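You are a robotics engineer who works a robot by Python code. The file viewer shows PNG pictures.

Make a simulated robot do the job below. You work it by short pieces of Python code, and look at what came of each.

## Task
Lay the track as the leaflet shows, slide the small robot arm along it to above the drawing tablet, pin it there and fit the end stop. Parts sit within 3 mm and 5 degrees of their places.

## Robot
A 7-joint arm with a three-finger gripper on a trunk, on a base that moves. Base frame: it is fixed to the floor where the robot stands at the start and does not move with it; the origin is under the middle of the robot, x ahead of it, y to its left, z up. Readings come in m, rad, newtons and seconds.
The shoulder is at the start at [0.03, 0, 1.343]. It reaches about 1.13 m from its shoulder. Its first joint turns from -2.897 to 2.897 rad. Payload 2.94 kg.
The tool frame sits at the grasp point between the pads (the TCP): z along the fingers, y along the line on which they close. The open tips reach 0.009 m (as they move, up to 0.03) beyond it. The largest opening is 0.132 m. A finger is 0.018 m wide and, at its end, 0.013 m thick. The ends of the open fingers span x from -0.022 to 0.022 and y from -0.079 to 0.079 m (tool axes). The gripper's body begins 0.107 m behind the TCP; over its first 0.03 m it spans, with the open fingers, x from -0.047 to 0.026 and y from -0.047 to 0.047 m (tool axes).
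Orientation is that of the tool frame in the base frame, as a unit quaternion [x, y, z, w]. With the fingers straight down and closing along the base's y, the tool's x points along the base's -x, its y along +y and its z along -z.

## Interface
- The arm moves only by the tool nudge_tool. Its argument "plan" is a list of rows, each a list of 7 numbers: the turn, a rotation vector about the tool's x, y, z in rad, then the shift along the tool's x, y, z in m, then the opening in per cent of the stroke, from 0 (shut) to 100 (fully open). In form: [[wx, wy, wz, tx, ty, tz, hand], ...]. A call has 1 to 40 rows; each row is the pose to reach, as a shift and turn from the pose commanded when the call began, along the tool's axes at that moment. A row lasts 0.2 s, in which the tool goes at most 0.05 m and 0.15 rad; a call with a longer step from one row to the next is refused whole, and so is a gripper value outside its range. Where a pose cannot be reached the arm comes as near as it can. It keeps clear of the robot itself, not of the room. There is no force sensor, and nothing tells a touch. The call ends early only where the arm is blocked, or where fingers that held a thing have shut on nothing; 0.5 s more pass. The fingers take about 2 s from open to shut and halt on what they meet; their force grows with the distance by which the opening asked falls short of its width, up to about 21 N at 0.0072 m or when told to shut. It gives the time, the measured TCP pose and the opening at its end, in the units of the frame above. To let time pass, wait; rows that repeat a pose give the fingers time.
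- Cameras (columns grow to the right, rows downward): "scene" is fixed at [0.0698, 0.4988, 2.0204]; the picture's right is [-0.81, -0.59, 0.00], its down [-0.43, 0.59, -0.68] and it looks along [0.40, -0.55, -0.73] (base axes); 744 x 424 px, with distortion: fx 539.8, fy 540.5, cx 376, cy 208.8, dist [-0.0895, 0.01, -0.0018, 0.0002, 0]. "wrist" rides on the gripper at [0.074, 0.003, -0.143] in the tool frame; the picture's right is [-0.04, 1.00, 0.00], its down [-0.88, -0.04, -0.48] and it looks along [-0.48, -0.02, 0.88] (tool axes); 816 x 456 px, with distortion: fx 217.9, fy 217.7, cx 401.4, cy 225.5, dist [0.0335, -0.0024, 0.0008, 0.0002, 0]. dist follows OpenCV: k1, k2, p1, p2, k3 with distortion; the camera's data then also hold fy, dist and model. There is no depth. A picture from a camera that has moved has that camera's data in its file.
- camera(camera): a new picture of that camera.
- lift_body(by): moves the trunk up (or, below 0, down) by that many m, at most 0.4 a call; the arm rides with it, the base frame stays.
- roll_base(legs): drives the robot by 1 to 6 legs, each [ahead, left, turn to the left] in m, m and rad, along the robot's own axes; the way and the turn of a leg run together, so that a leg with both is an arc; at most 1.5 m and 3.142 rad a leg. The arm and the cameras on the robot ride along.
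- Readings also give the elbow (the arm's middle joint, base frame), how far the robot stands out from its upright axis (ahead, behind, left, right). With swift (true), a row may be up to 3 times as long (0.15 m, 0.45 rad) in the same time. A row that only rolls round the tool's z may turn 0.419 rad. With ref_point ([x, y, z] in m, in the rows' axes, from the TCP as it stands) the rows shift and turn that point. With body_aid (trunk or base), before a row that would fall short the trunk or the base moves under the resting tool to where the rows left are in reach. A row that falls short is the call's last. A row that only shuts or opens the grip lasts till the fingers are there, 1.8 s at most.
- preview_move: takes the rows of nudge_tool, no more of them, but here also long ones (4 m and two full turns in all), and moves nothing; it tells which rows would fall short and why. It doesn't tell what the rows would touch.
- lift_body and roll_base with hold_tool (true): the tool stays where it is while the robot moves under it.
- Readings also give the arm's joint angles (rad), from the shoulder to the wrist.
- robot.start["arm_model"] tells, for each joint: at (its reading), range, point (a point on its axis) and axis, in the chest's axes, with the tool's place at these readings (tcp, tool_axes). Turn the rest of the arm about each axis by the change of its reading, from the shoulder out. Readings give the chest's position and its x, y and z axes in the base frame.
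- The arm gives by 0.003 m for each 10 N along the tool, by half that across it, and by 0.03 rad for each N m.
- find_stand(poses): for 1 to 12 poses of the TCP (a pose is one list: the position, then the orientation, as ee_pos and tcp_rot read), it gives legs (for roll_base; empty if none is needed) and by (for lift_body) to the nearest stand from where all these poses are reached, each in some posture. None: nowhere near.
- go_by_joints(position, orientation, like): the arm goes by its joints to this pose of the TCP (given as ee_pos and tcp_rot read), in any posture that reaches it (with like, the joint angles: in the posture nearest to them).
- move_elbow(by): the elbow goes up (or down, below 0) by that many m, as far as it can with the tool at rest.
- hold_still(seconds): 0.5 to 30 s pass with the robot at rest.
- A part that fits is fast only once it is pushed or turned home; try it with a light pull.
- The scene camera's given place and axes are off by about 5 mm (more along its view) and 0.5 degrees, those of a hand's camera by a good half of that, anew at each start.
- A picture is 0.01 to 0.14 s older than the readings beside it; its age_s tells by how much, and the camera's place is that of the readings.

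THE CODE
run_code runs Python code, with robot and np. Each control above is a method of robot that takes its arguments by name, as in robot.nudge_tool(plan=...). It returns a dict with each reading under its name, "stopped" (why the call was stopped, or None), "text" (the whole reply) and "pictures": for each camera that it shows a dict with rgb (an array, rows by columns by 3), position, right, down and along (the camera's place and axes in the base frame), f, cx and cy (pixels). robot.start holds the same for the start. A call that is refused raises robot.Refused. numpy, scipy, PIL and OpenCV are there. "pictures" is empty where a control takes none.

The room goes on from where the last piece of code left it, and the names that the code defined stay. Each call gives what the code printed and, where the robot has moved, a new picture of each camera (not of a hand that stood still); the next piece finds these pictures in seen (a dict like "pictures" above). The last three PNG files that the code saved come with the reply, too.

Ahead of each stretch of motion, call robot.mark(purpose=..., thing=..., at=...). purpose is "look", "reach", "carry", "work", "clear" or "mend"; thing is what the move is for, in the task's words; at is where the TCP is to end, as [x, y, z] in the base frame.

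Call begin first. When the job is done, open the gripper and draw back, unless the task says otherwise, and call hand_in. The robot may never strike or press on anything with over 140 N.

Request:
begin()

```text
The code runs in /workdir/runs/start0.
time_s: 0.0
ee_pos: [0.1665, -0.4917, 1.1751]
tcp_rot: [0.0, 1.0, 0.001, -0.001]
width: 0.132
joint angles: [1.302, 0.175, 0.419, 1.813, 0.0, 0.733, -1.304]
elbow: [0.0824, -0.1971, 1.724]
trunk travel left (down, up): [-0.406, 0.134]
robot x, y, heading: [0.0013, -0.0017, -0.002]
stands out: [0.27, 0.27, 0.27, 0.58]
chest position: [0.0022, -0.0042, 1.3415]
chest axes: [[1.0, 0.0, -0.0015], [0.0, 1.0, 0.0027], [0.0015, -0.0027, 1.0]]
at 0 s; pictures: scene, wrist
```

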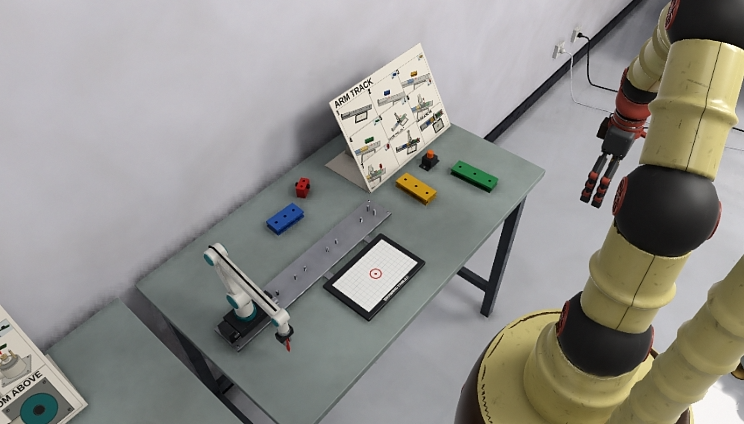

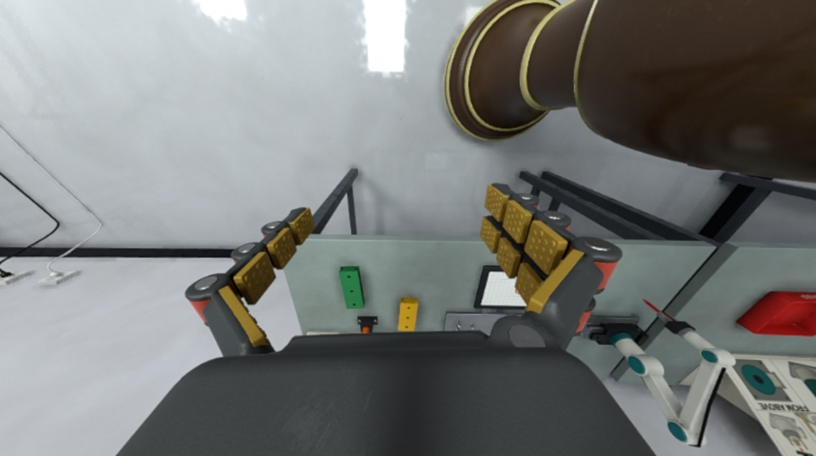

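```python
from PIL import Image
import cv2, os
s=robot.start
print(s.keys())
print(s['text'])
print(s['arm_model'])
for k,p in s['pictures'].items():
    print(k,{a:b for a,b in p.items() if a!='rgb'})
def crop(rgb,x0,y0,x1,y1,sc,name):
    im=Image.fromarray(rgb[y0:y1,x0:x1]).resize((int((x1-x0)*sc),int((y1-y0)*sc)),Image.LANCZOS); im.save(name)
sc=s['pictures']['scene']['rgb']
crop(sc,320,35,460,200,7,'a.png')
crop(sc,190,130,510,370,4,'b.png')
```

```text
dict_keys(['stopped', 'text', 'time_s', 'ee_pos', 'tcp_rot', 'width', 'joint angles', 'elbow', 'trunk travel left (down, up)', 'robot x, y, heading', 'stands out', 'chest position', 'chest axes', 'pictures', 'arm_model'])
time_s: 0.0
ee_pos: [0.1665, -0.4917, 1.1751]
tcp_rot: [0.0, 1.0, 0.001, -0.001]
width: 0.132
joint angles: [1.302, 0.175, 0.419, 1.813, 0.0, 0.733, -1.304]
elbow: [0.0824, -0.1971, 1.724]
trunk travel left (down, up): [-0.406, 0.134]
robot x, y, heading: [0.0013, -0.0017, -0.002]
stands out: [0.27, 0.27, 0.27, 0.58]
chest position: [0.0022, -0.0042, 1.3415]
chest axes: [[1.0, 0.0, -0.0015], [0.0, 1.0, 0.0027], [0.0015, -0.0027, 1.0]]
{'at': [1.30289, 0.17488, 0.41958, 1.81305, 0.0, 0.73234, -1.30289], 'range': [[-2.86234, 2.86234], [-1.46608, 2.05949], [-0.45379, 1.65806], [0.03491, 2.56563], [-2.86234, 2.86234], [-2.00713, 2.00713], [-3.00197, 3.00197]], 'point': [[0.0282, 0.0031, -0.1769], [0.028, 0.0036, 0.0011], [0.0379, -0.0334, 0.2214], [0.08, -0.1869, 0.3838], [0.1117, -0.3022, 0.314], [0.1618, -0.4841, 0.1061], [0.1619, -0.4844, 0.0361]], 'axis': [[0.0015, -0.0027, -1.0], [0.9643, 0.2648, 0.0007], [0.9643, 0.2648, 0.0007], [0.9643, 0.2648, 0.0007], [0.1785, -0.648, -0.7404], [0.9643, 0.2648, 0.0007], [0.0019, -0.0043, -1.0]], 'slides': [False, False, False, False, False, False, False], 'tcp':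 [0.1623, -0.4852, -0.1619], 'tool_axes': [[-1.0, -0.0001, -0.0019], [-0.0001, 1.0, -0.0043], [0.0019, -0.0043, -1.0]]}
scene {'position': array([0.0698, 0.4988, 2.0204]), 'right': array([-0.8075, -0.5898,  0.    ]), 'down': array([-0.4323,  0.5919, -0.6802]), 'along': array([ 0.4012, -0.5493, -0.733 ]), 'f': 539.8, 'cx': 376.0, 'cy': 208.8, 'fy': 540.5, 'dist': array([-0.0895,  0.01  , -0.0018,  0.0002,  0.    ]), 'model': 'radial', 'age_s': 0.074}
wrist {'position': array([ 0.0919, -0.4889,  1.3181]), 'right': array([0.0434, 0.9991, 0.0011]), 'down': array([ 0.8793, -0.0387,  0.4746]), 'along': array([ 0.4742, -0.0197, -0.8801]), 'f': 217.9, 'cx': 401.4, 'cy': 225.5, 'fy': 217.7, 'dist': array([ 0.0335, -0.0024,  0.0008,  0.0002,  0.    ]), 'model': 'radial', 'age_s': 0.049}
at 0 s; pictures: a.png, b.png
```

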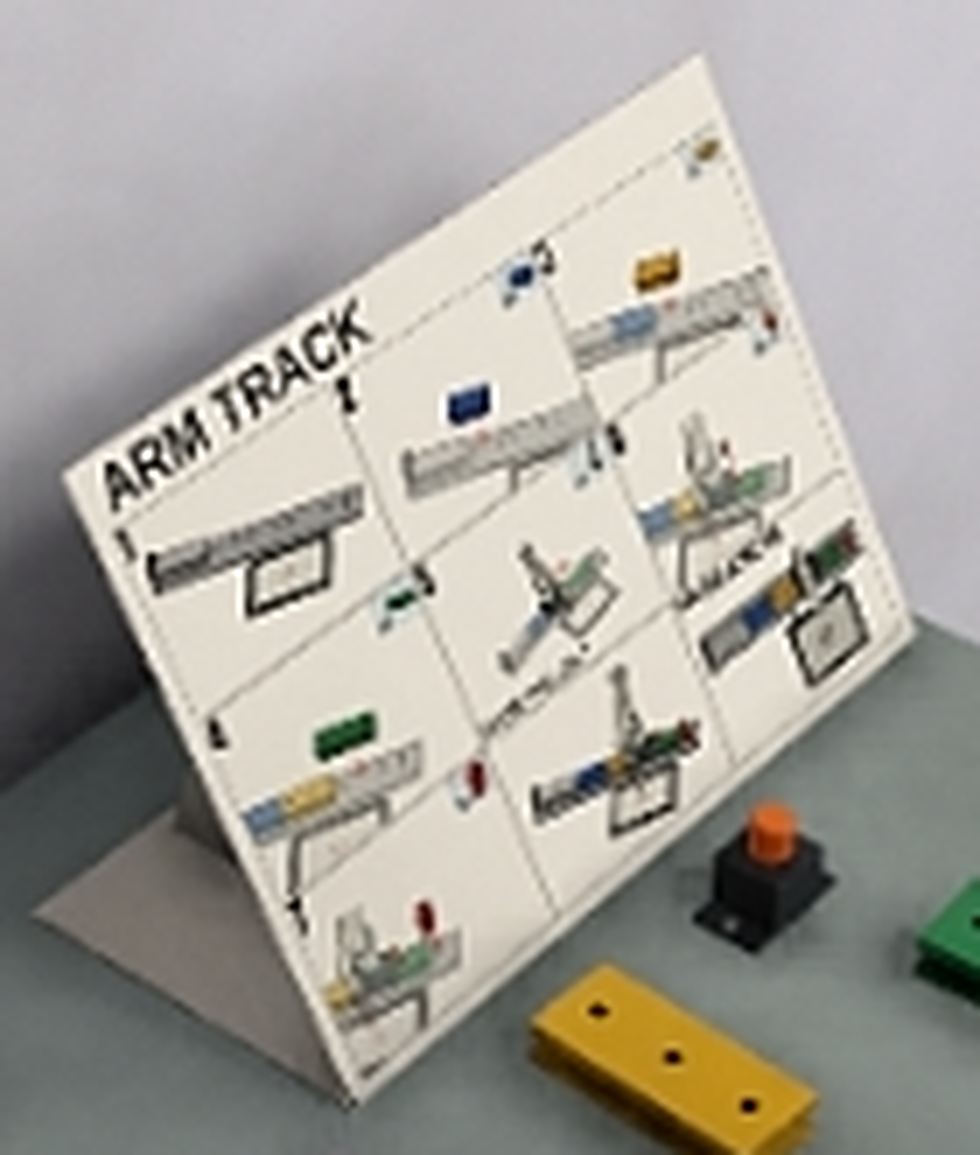

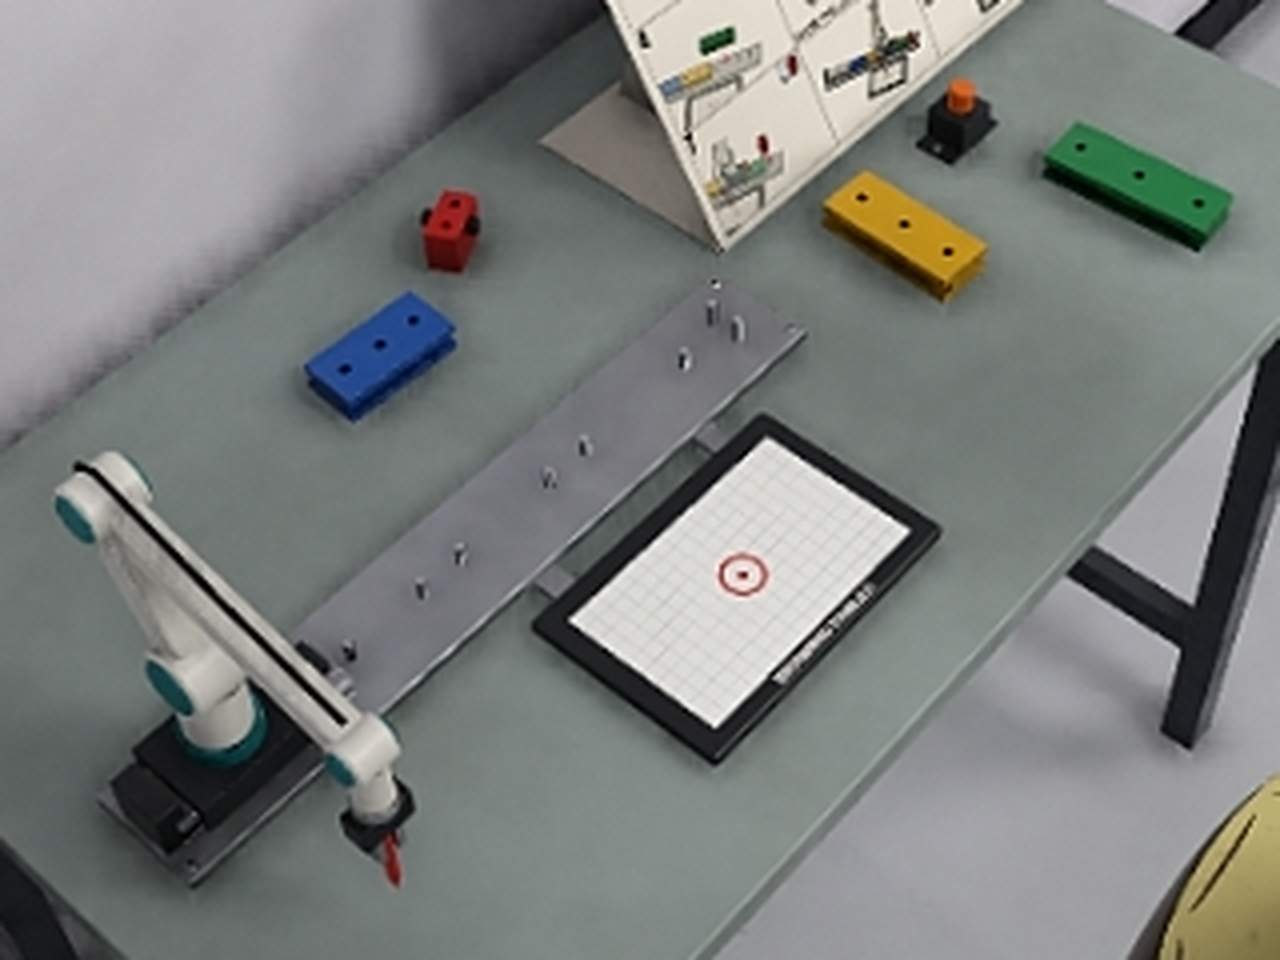

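```python
from scipy.spatial.transform import Rotation as Rot
from scipy.optimize import least_squares
np.set_printoptions(precision=4,suppress=True,linewidth=160)
def K(p): return np.array([[p['f'],0,p['cx']],[0,p['fy'],p['cy']],[0,0,1.]])
def Rc(p):
    M=np.stack([p['right'],p['down'],p['along']],1); u,_,v=np.linalg.svd(M); return u@v
def ray(p,uv):
    uv=np.asarray(uv,float).reshape(-1,1,2)
    n=cv2.undistortPointsIter(uv,K(p),np.array(p['dist'],float),None,None,(cv2.TERM_CRITERIA_COUNT|cv2.TERM_CRITERIA_EPS,50,1e-9)).reshape(-1,2)
    d=np.c_[n,np.ones(len(n))]@Rc(p).T
    return d/np.linalg.norm(d,axis=1,keepdims=True)
def onz(p,uv,z):
    d=ray(p,uv); o=np.array(p['position']); return (o+d*((z-o[2])/d[:,2:3])).squeeze()
def proj(p,X):
    X=np.asarray(X,float).reshape(-1,3); c=(X-p['position'])@Rc(p)
    x=c[:,0]/c[:,2]; y=c[:,1]/c[:,2]; k1,k2,p1,p2,k3=p['dist']; r2=x*x+y*y
    q=1+k1*r2+k2*r2*r2+k3*r2**3
    xd=x*q+2*p1*x*y+p2*(r2+2*x*x); yd=y*q+p1*(r2+2*y*y)+2*p2*x*y
    return np.c_[p['f']*xd+p['cx'],p['fy']*yd+p['cy']].squeeze()
def tri(obs):
    A=np.zeros((3,3));b=np.zeros(3);L=[]
    for p,uv in obs:
        d=ray(p,uv)[0];M=np.eye(3)-np.outer(d,d);A+=M;b+=M@p['position'];L.append((M,p['position']))
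    X=np.linalg.solve(A,b); return X,[round(float(np.linalg.norm(M@(X-o))),4) for M,o in L]
def avg(cam,n=8):
    ps=[robot.camera(camera=cam)['pictures'][cam] for i in range(n)]
    p=dict(ps[-1]); p['rgb']=np.clip(np.mean([q['rgb'].astype(float) for q in ps],0)+.5,0,255).astype(np.uint8)
    p['sd']=np.std([q['rgb'].astype(float) for q in ps],0).mean()
    return p
def gcrop(rgb,x0,y0,x1,y1,sc,name,step=10,pts=None,gamma=1.0):
    a=rgb[y0:y1,x0:x1]
    if gamma!=1: a=(255*(a/255.)**gamma).astype(np.uint8)
    im=cv2.resize(a,None,fx=sc,fy=sc,interpolation=cv2.INTER_CUBIC).copy()
    for x in range((x0//step+1)*step,x1,step):
        X=int((x-x0+.5)*sc); cv2.line(im,(X,0),(X,8),(255,0,255),1); cv2.putText(im,str(x),(X-12,20),0,0.4,(255,0,255),1)
    for y in range((y0//step+1)*step,y1,step):
        Y=int((y-y0+.5)*sc); cv2.line(im,(0,Y),(8,Y),(255,0,255),1); cv2.putText(im,str(y),(10,Y+4),0,0.4,(255,0,255),1)
    if pts is not None:
        for u,v in np.asarray(pts).reshape(-1,2):
            cv2.drawMarker(im,(int((u-x0+.5)*sc),int((v-y0+.5)*sc)),(0,255,255),cv2.MARKER_CROSS,9,1)
    Image.fromarray(im).save(name)
S0=avg('scene'); W0=avg('wrist'); print(S0['sd'],W0['sd'])
print(robot.camera(camera='scene')['text'])
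gcrop(W0['rgb'],290,225,440,345,8,'a.png')
gcrop(W0['rgb'],430,225,750,456,4,'b.png',20)
gcrop(S0['rgb'],385,135,510,220,10,'c.png')
```

```text
0.6946269715678572 5.5127439510806635
taken
at 0 s; pictures: a.png, b.png, c.png
```

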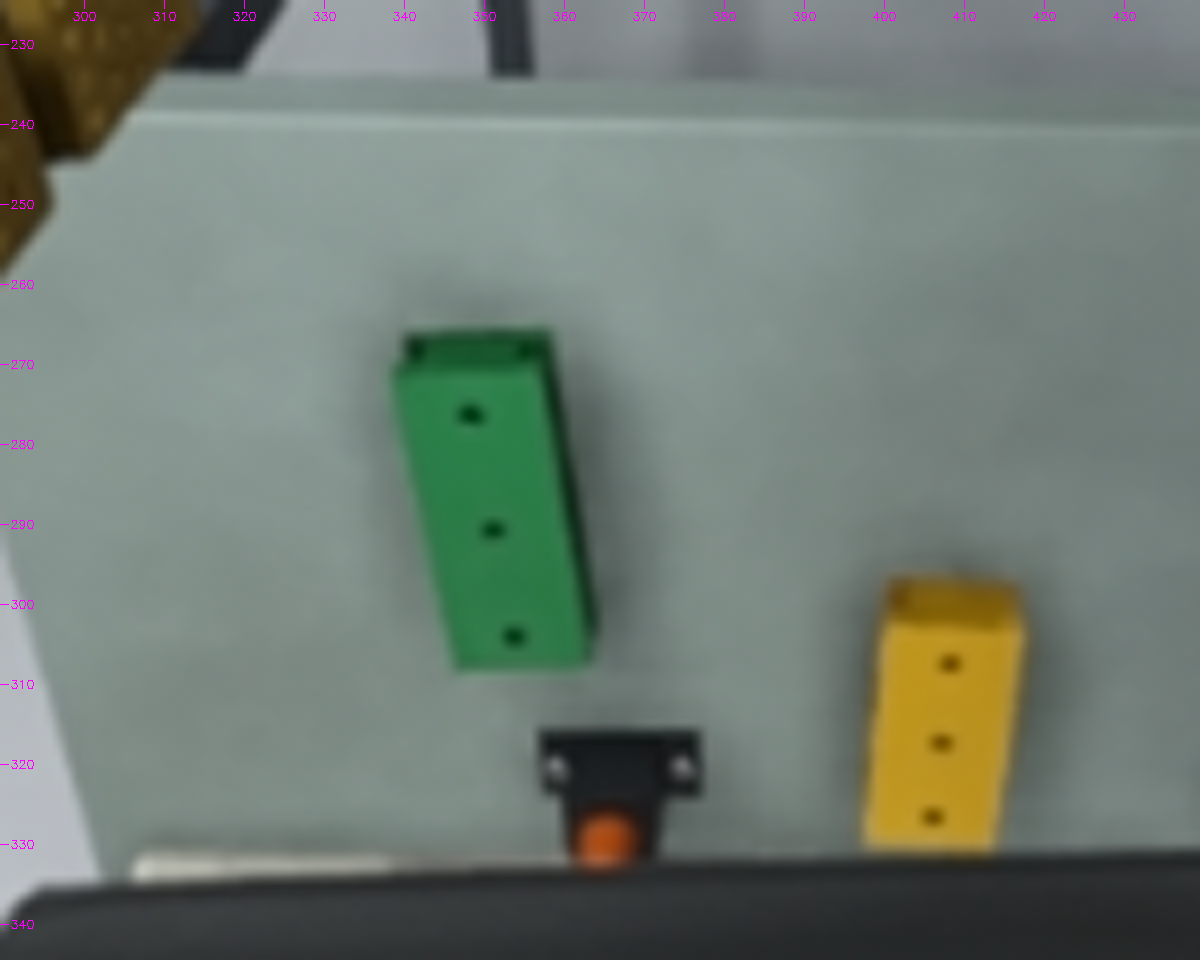

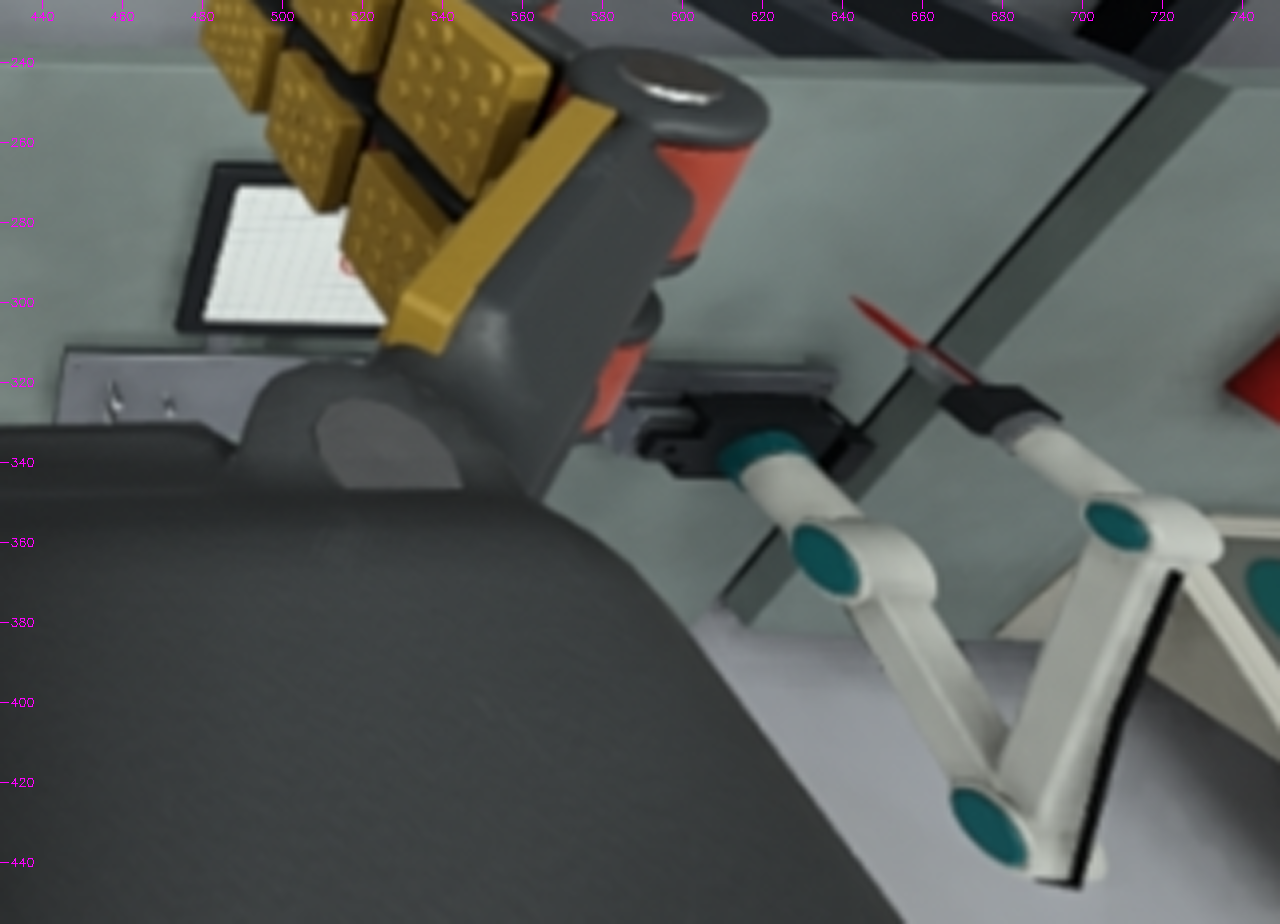

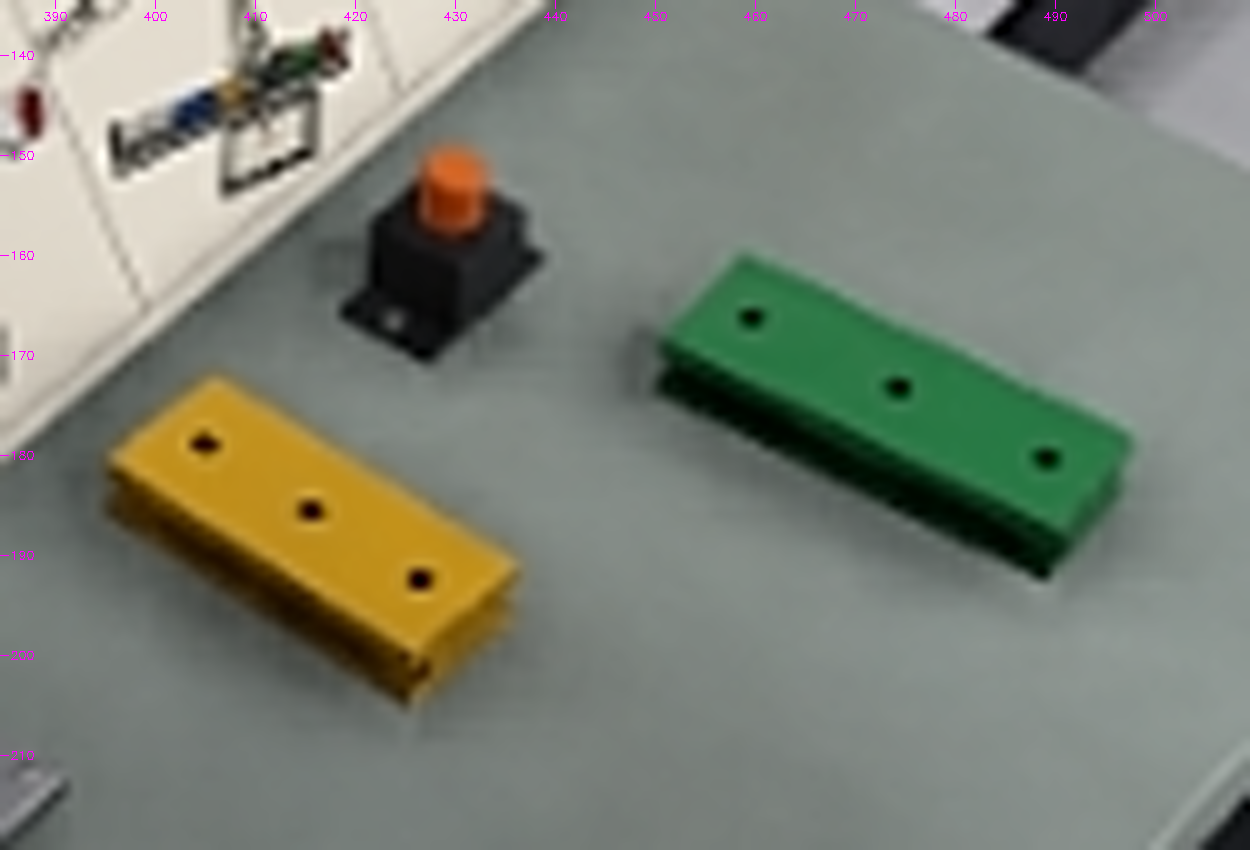

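```python
pairs={'g1':((489,180.3),(348.2,276.2)),'g2':((474.2,173.2),(351.1,290.7)),'g3':((459.6,166.2),(353.8,304)),
'y1':((426.5,192.4),(408.3,307.4)),'y2':((415.6,185.5),(407.2,317.2)),'y3':((404.9,178.8),(406.1,326.6)),'pin':((430,151.5),(365,330.5))}
for k,(a,b) in pairs.items(): print(k,*tri([(S0,a),(W0,b)]))
gcrop(S0['rgb'],200,230,330,365,9,'a.png',gamma=.7)
gcrop(S0['rgb'],255,165,400,300,9,'b.png')
src=np.float32([[328.7,101.5],[420,42],[450.5,125],[370,192.5]])
dst=np.float32([[0,0],[1400,0],[1400,1100],[0,1100]])
H=cv2.getPerspectiveTransform(src,dst)
Image.fromarray(cv2.warpPerspective(S0['rgb'],H,(1400,1100),flags=cv2.INTER_LANCZOS4)).save('c.png')
```

```text
g1 [ 0.4812 -0.6487  0.8777] [0.0066, 0.0066]
g2 [ 0.5332 -0.6492  0.8775] [0.0068, 0.0068]
g3 [ 0.5856 -0.6498  0.8769] [0.0073, 0.0073]
y1 [ 0.6075 -0.4938  0.8762] [0.007, 0.007]
y2 [ 0.6495 -0.4986  0.8759] [0.0075, 0.0075]
y3 [ 0.6918 -0.5035  0.8756] [0.0076, 0.0076]
pin [ 0.6833 -0.6293  0.8951] [0.0119, 0.0119]
at 0 s; pictures: a.png, b.png, c.png
```

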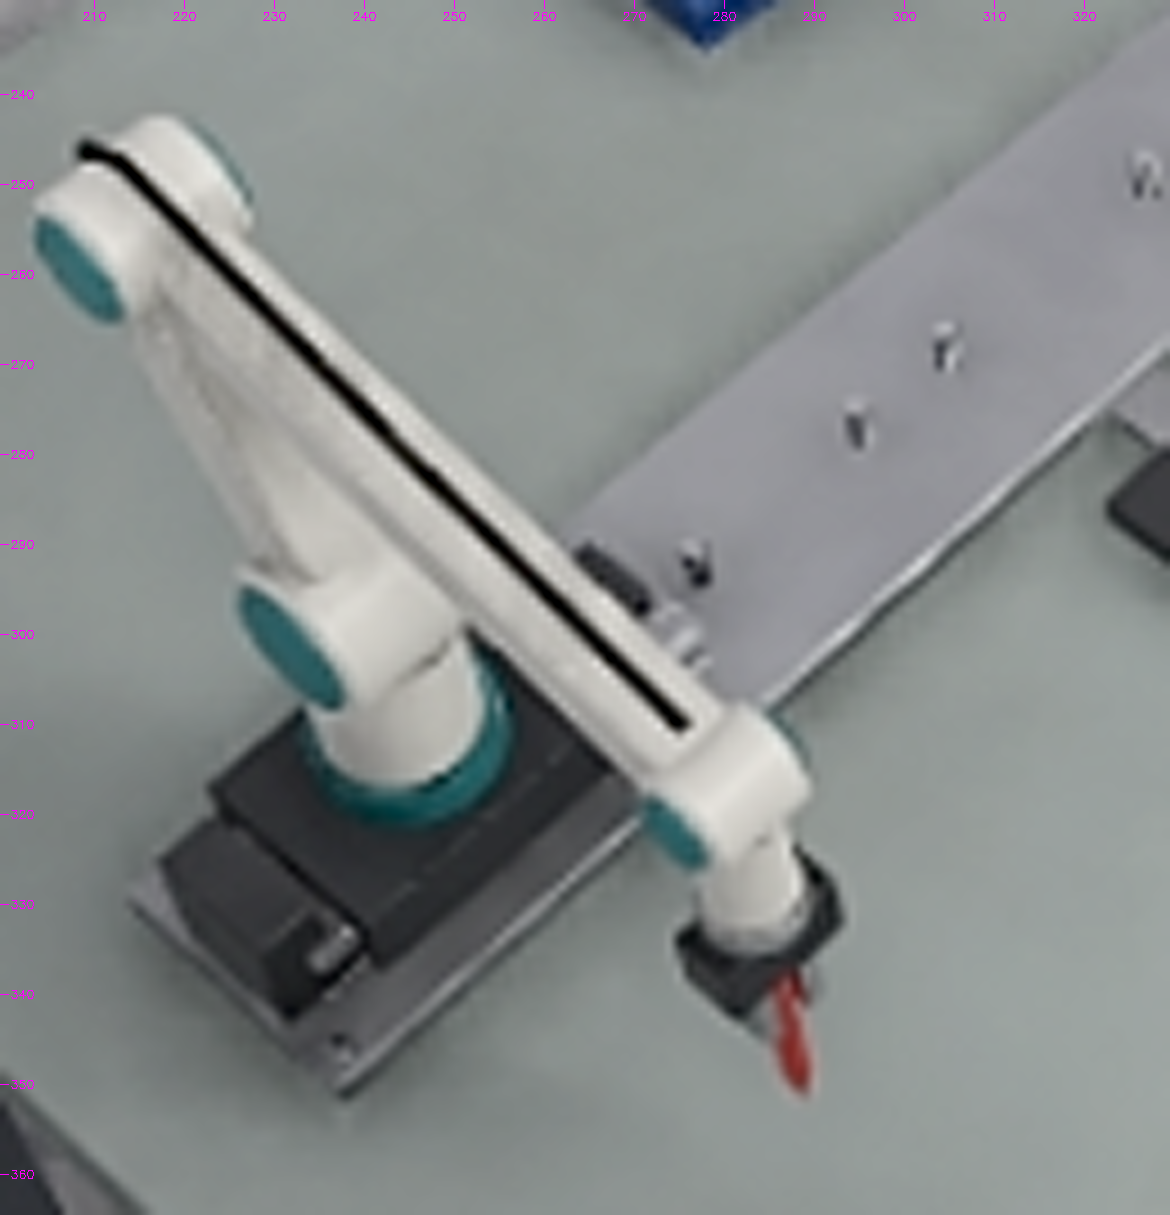

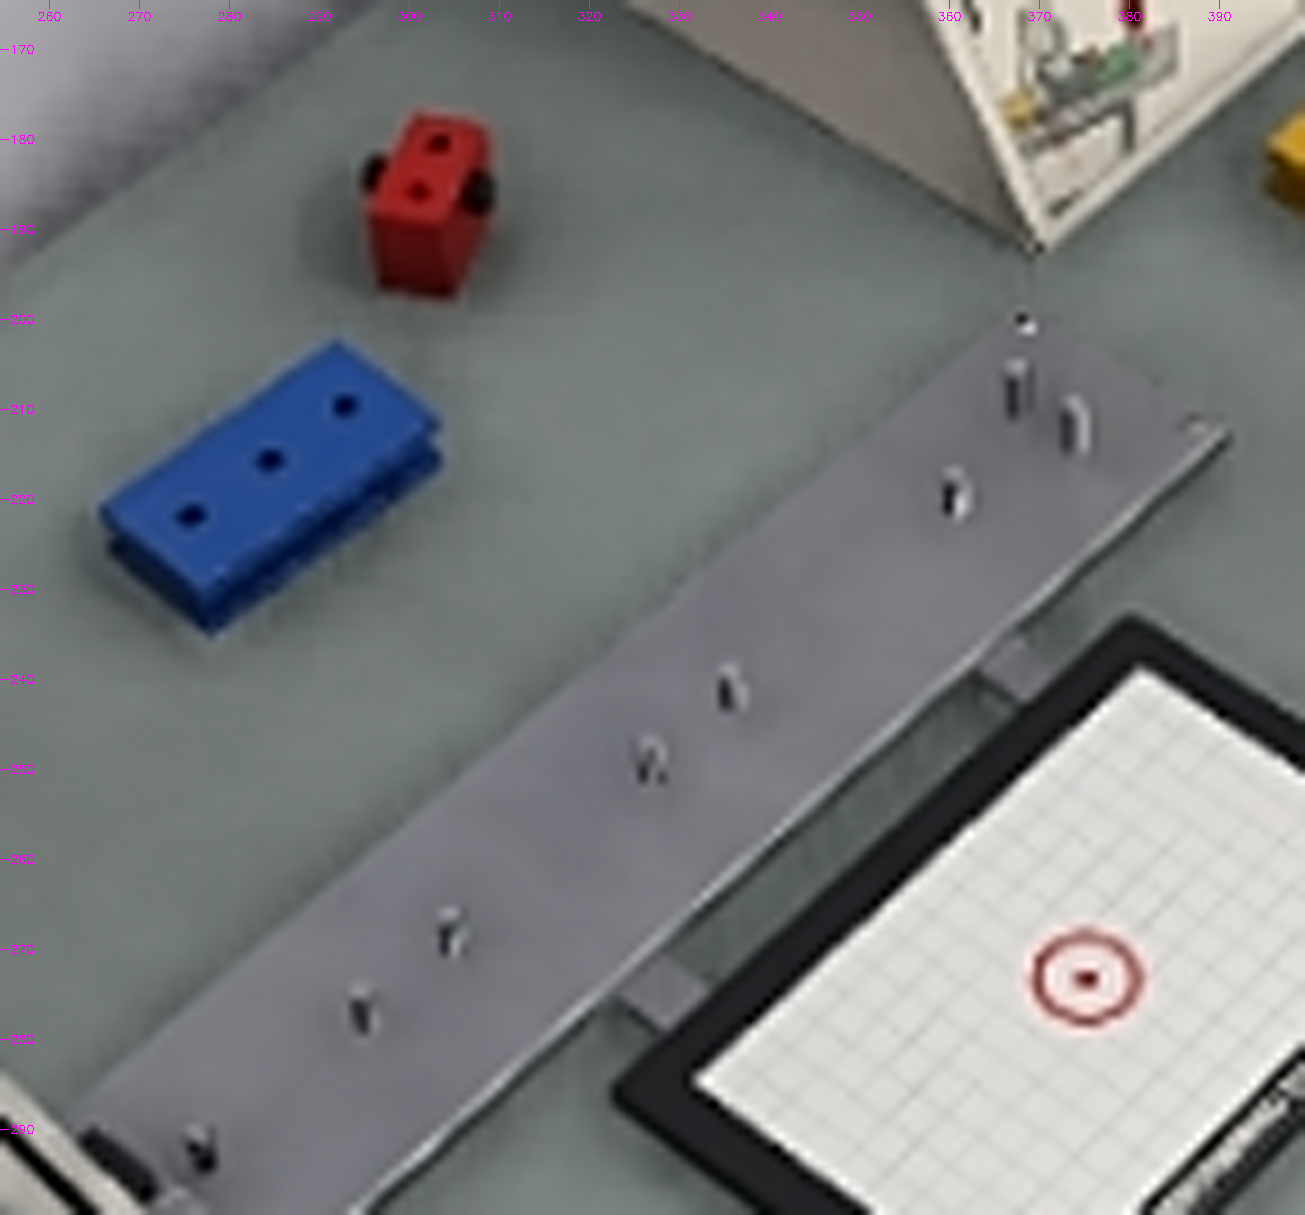

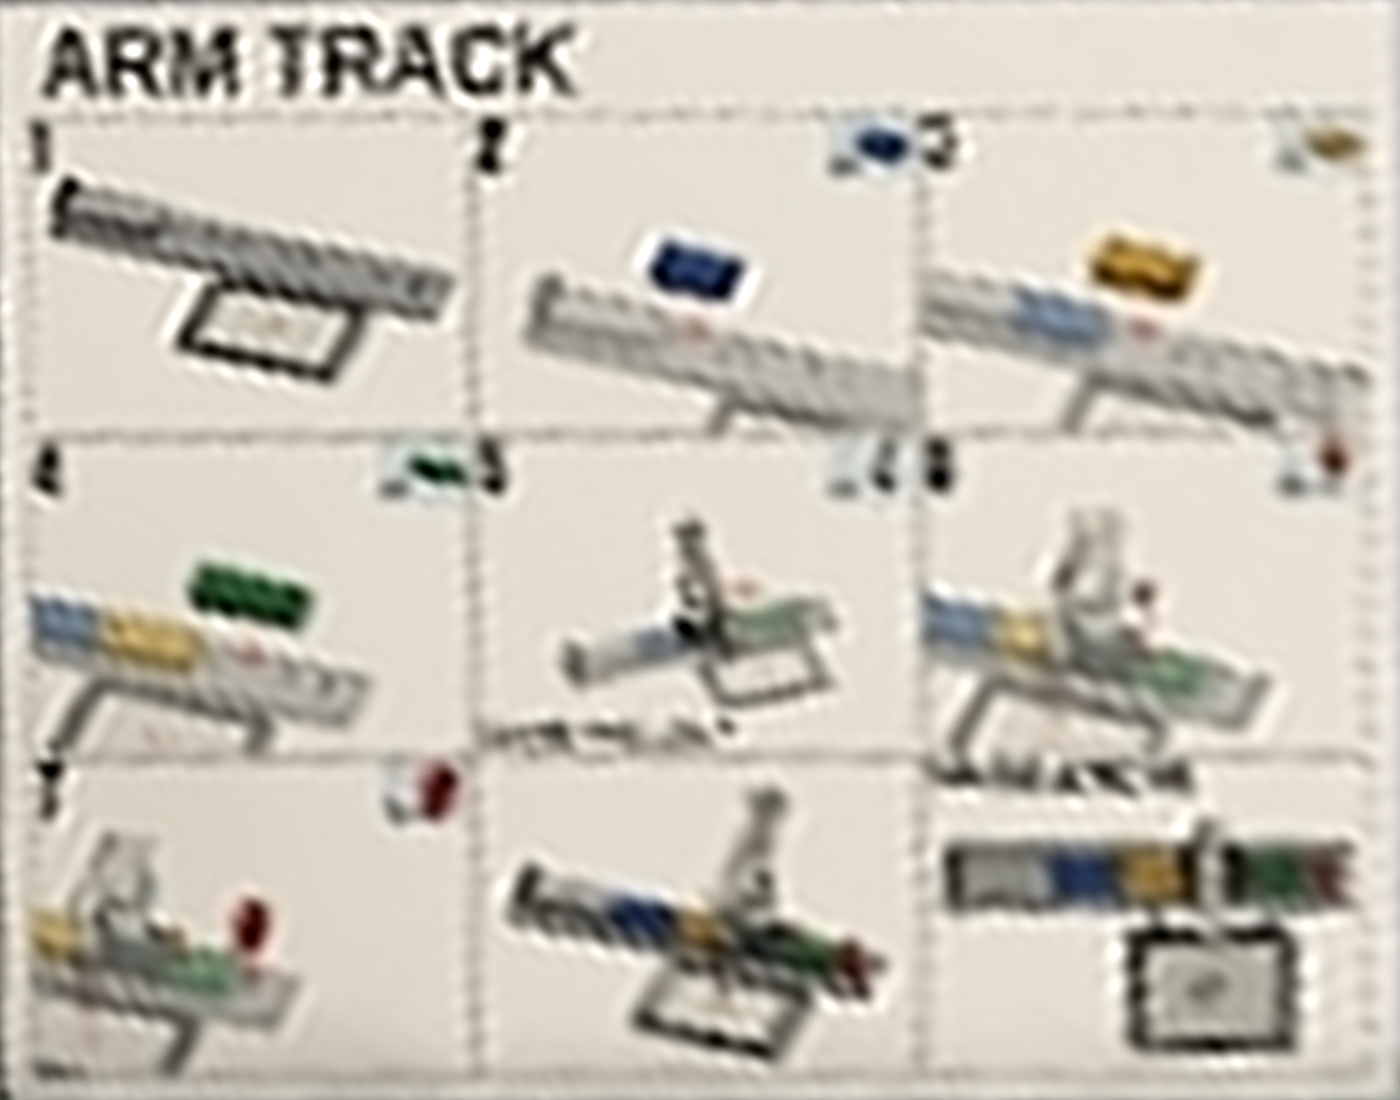

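```python
for z in (0.876,):
  for k,uv,dz in [('b1',(275.8,221.8),0),('b2',(284.5,215.7),0),('b3',(292.8,209.6),0),('bc1',(265.6,221.2),0),('bc2',(292,202.3),0),('bc3',(303.8,211.5),0),('bc4',(277,231),0),
   ('y1',(426.5,192.4),0),('y2',(415.6,185.5),0),('y3',(404.9,178.8),0),('g1',(489,180.3),0),('g2',(474.2,173.2),0),('g3',(459.6,166.2),0),
   ('r1',(303.3,180.4),.02),('r2',(301,185.7),.02),
   ('p1',(277,294),-.022),('p2',(295,278.5),-.022),('p3',(305,270),-.022),('p4',(327,251),-.022),('p5',(336,243),-.022),('p6',(361,221),-.022),('e1',(367.8,210),-.022),('e2',(374.2,214),-.022),
   ('dot',(375.3,273.3),-.02),('pl1',(391.3,212.6),-.022),('pl2',(237.5,351),-.022),('pl3',(214,329.5),-.022),('lf1',(370,192.5),-.03),('lf2',(450.5,125),-.03),('t1',(545,171),-.03),('t2',(136,284),-.03),('t3',(320,420),-.03)]:
    print(k,onz(S0,uv,z+dz))
print('pen',tri([(S0,(288.7,351)),(W0,(642,298.5))]))
print('elbow',tri([(S0,(209,246)),(W0,(689,444))]))
print('cable end',tri([(S0,(275.5,310)),(W0,(723,368))]))
print(robot.nudge_tool.__doc__)
print([a for a in dir(robot) if not a.startswith('_')])
```

```text
b1 [ 0.8961 -0.1504  0.876 ]
b2 [ 0.892  -0.1823  0.876 ]
b3 [ 0.8888 -0.2141  0.876 ]
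bc1 [ 0.9212 -0.1348  0.876 ]
bc2 [ 0.9103 -0.2345  0.876 ]
bc3 [ 0.858  -0.2274  0.876 ]
bc4 [ 0.8697 -0.1272  0.876 ]
y1 [ 0.614  -0.5012  0.876 ]
y2 [ 0.6562 -0.5065  0.876 ]
y3 [ 0.6985 -0.5115  0.876 ]
g1 [ 0.4874 -0.6579  0.876 ]
g2 [ 0.5395 -0.6587  0.876 ]
g3 [ 0.592  -0.6596  0.876 ]
r1 [ 0.9292 -0.3089  0.896 ]
r2 [ 0.9198 -0.288   0.896 ]
p1 [0.7378 0.0181 0.854 ]
p2 [ 0.733  -0.0463  0.854 ]
p3 [ 0.73  -0.083  0.854]
p4 [ 0.7238 -0.1679  0.854 ]
p5 [ 0.7216 -0.2046  0.854 ]
p6 [ 0.7149 -0.311   0.854 ]
e1 [ 0.7249 -0.3572  0.854 ]
e2 [ 0.7003 -0.3555  0.854 ]
dot [ 0.5711 -0.1844  0.856 ]
pl1 [ 0.6631 -0.3895  0.854 ]
pl2 [0.7022 0.1953 0.854 ]
pl3 [0.7915 0.189  0.854 ]
lf1 [ 0.7674 -0.4252  0.846 ]
lf2 [ 0.7375 -0.8549  0.846 ]
t1 [ 0.3724 -0.8335  0.846 ]
t2 [1.0691 0.2197 0.846 ]
t3 [0.4379 0.2041 0.846 ]
pen (array([0.5843, 0.1332, 0.881 ]), [0.0066, 0.0066])
elbow (array([0.7995, 0.1206, 1.097 ]), [0.007, 0.007])
cable end (array([0.5957, 0.1327, 1.0475]), [0.0058, 0.0058])
None
['Refused', 'start']
at 0 s; pictures: none, as the robot has not moved
```

```python
R0=Rot.from_quat([0,1,0,0])
def ori(yaw,tilt=0):
    # yaw deg about base z from the start orientation; tilt deg about tool y (positive: fingers lean toward +tool x)
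    return Rot.from_euler('z',yaw,degrees=True)*R0*Rot.from_euler('y',tilt,degrees=True)
def P(p,r): return [float(a) for a in p]+[float(a) for a in r.as_quat()]
poses=[P((0.892,-0.182,0.885),ori(83.5)),P((0.892,-0.182,0.99),ori(83.5)),P((0.735,-0.014,0.89),ori(86)),P((0.655,-0.505,0.885),ori(-7)),P((0.54,-0.655,0.885),ori(-1)),
P((0.69,-0.635,0.90),ori(0)),P((0.925,-0.298,0.9),ori(-66)),P((0.925,-0.298,1.0),ori(-66)),P((0.712,-0.356,0.9),ori(-4)),P((0.745,0.12,0.92),ori(86,-45)),P((0.72,-0.2,0.92),ori(86,-45))]
r=robot.find_stand(poses=poses); print(r)
```

```text
{'stopped': None, 'text': 'legs: [[0.225, -0.15, 0.0]]\nby: 0.0', 'legs': [[0.225, -0.15, 0.0]], 'by': 0.0, 'pictures': {}}
at 0 s; pictures: scene, wrist
```

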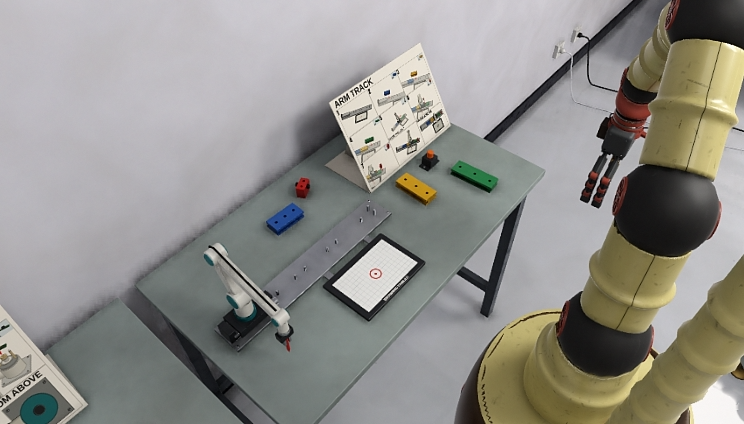

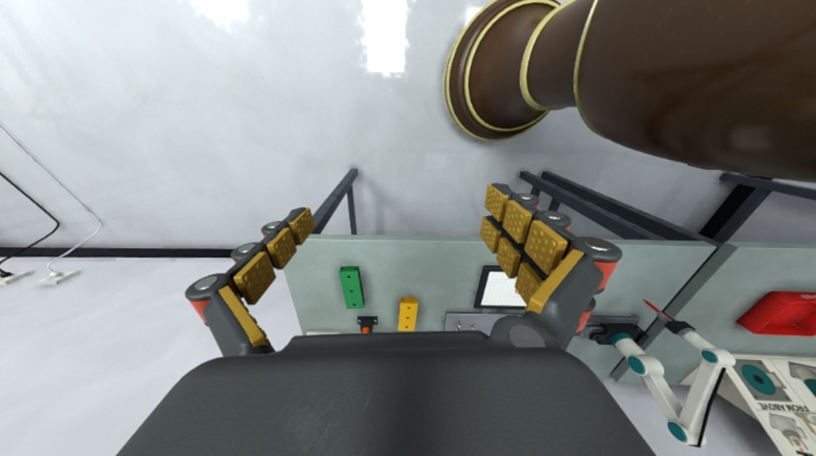

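```python
LOG=[]; VIEWS={'W0':(W0,robot.start)}
def show(r):
    global cur
    cur=r; LOG.append({k:v for k,v in r.items() if k!='pictures'})
    R=Rot.from_quat(r['tcp_rot']); e=(R*R0.inv()).as_euler('ZYX',degrees=True)
    print('t',r['time_s'],'stopped',r['stopped'],'pos',r['ee_pos'],'ypr',e.round(2),'w',r['width'],'q',r['joint angles'])
robot.mark(purpose='reach',thing='blue track piece',at=[0.326,-0.692,1.175])
r=robot.roll_base(legs=[[0.16,-0.2,0.0]]); show(r); print(r['text'])
```

```text
t 2.5 stopped None pos [0.3193, -0.6875, 1.1749] ypr [0.34 0.11 0.  ] w 0.132 q [1.302, 0.173, 0.419, 1.815, -0.002, 0.733, -1.302]
time_s: 2.5
ee_pos: [0.3193, -0.6875, 1.1749]
tcp_rot: [-0.003, 1.0, 0.0, -0.001]
width: 0.132
joint angles: [1.302, 0.173, 0.419, 1.815, -0.002, 0.733, -1.302]
elbow: [0.2352, -0.3861, 1.724]
trunk travel left (down, up): [-0.406, 0.134]
robot x, y, heading: [0.1517, -0.1976, 0.007]
stands out: [0.27, 0.299, 0.27, 0.58]
chest position: [0.1544, -0.2015, 1.3423]
chest axes: [[1.0, 0.0042, -0.0017], [-0.0041, 1.0, 0.003], [0.0017, -0.003, 1.0]]
at 2 s; pictures: scene, wrist
```

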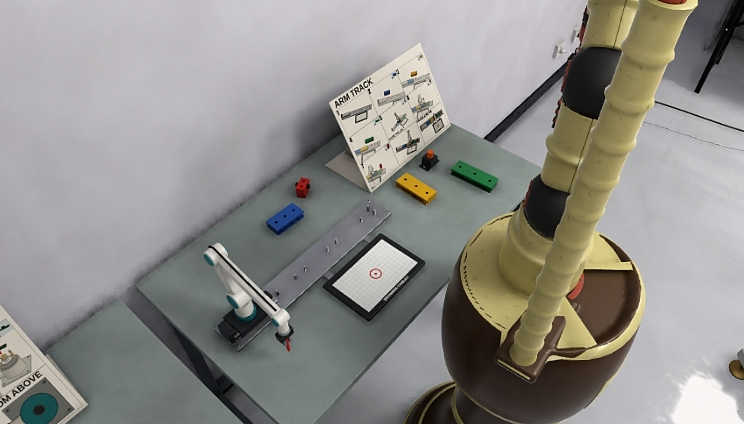

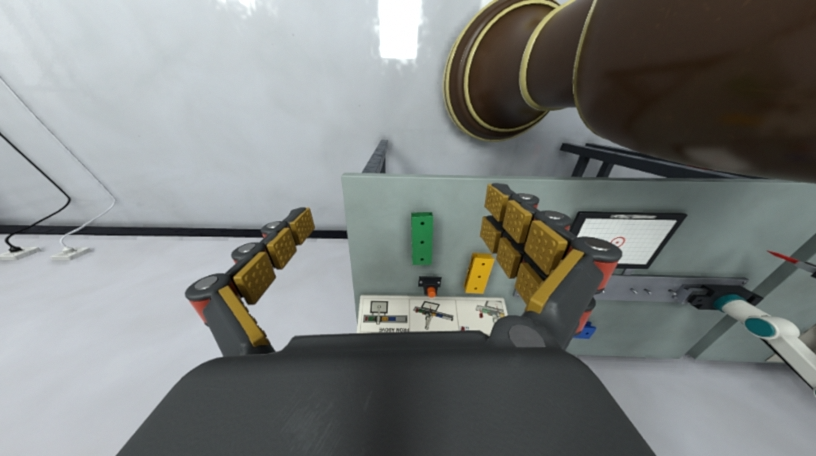

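```python
def snap(name,n=8):
    p=avg('wrist',n); VIEWS[name]=(p,{k:v for k,v in cur.items() if k!='pictures'}); return p
W1=snap('W1')
print({a:b for a,b in W1.items() if a!='rgb'})
# camera in the tool frame
for nm in ('W0','W1'):
    p,r=VIEWS[nm]; R=Rot.from_quat(r['tcp_rot']).as_matrix()
    print(R.T@(p['position']-np.array(r['ee_pos'])), (R.T@Rc(p)).T)
p,r=VIEWS['W1']; R=Rot.from_quat(r['tcp_rot']).as_matrix()
CAMt=R.T@(p['position']-np.array(r['ee_pos'])); CAMR=R.T@Rc(p)
def fake(pos,R):
    M=R.as_matrix(); q=dict(W1); q['position']=np.array(pos)+M@CAMt; C=M@CAMR; q['right'],q['down'],q['along']=C.T; return q
bl=np.array([0.7674,-0.4252,0.846]); br=np.array([0.7375,-0.8549,0.846]); e=(br-bl)/np.linalg.norm(br-bl)
def onpl(p,uv,X0,n):
    d=ray(p,uv)[0]; return p['position']+d*((X0-p['position'])@n)/(d@n)
tl=onpl(S0,(328.7,101.5),bl,e); tr=onpl(S0,(420,42),br,e); print(tl,tr)
for pos,yaw in [((0.5,-0.6,1.15),30),((0.55,-0.55,1.13),50),((0.58,-0.55,1.12),70),((0.6,-0.5,1.12),70),((0.62,-0.52,1.15),75),((0.65,-0.45,1.12),80)]:
    print(pos,yaw,proj(fake(pos,ori(yaw)),[bl,br,tr,tl]).round().tolist())
gcrop(W1['rgb'][::-1,::-1],816-520,456-340,816-350,456-200,8,'a.png')
gcrop(W1['rgb'],590,240,816,400,6,'b.png',gamma=.7)
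```

```text
{'position': array([ 0.247 , -0.6847,  1.3173]), 'right': array([0.0384, 0.9992, 0.0029]), 'down': array([ 0.8802, -0.0352,  0.4734]), 'along': array([ 0.4731, -0.0156, -0.8809]), 'f': 217.9, 'cx': 401.4, 'cy': 225.5, 'fy': 217.7, 'dist': array([ 0.0335, -0.0024,  0.0008,  0.0002,  0.    ]), 'model': 'radial', 'age_s': 0.029, 'sd': np.float64(7.015684814583942)}
[ 0.0749  0.0031 -0.1428] [[-0.0434  0.9991  0.0008]
 [-0.8784 -0.0378 -0.4765]
 [-0.476  -0.0214  0.8792]]
[ 0.0726  0.0032 -0.1423] [[-0.0444  0.999  -0.003 ]
 [-0.879  -0.0405 -0.4751]
 [-0.4748 -0.0185  0.8799]]
[ 0.9177 -0.4357  1.1129] [ 0.8887 -0.8654  1.1104]
(0.5, -0.6, 1.15) 30 [[413.0, 275.0], [243.0, 195.0], [80.0, 361.0], [375.0, 431.0]]
(0.55, -0.55, 1.13) 50 [[369.0, 255.0], [186.0, 86.0], [-245.0, 205.0], [270.0, 416.0]]
(0.58, -0.55, 1.12) 70 [[345.0, 239.0], [196.0, -30.0], [193.0, 148.0], [181.0, 390.0]]
(0.6, -0.5, 1.12) 70 [[342.0, 218.0], [172.0, -100.0], [8570.0, 4388.0], [157.0, 364.0]]
(0.62, -0.52, 1.15) 75 [[351.0, 212.0], [231.0, -90.0], [925.0, 579.0], [187.0, 332.0]]
(0.65, -0.45, 1.12) 80 [[344.0, 179.0], [212.0, -278.0], [-39191497572922.0, -38586423455573.0], [104.0, 291.0]]
at 2 s; pictures: a.png, b.png
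```

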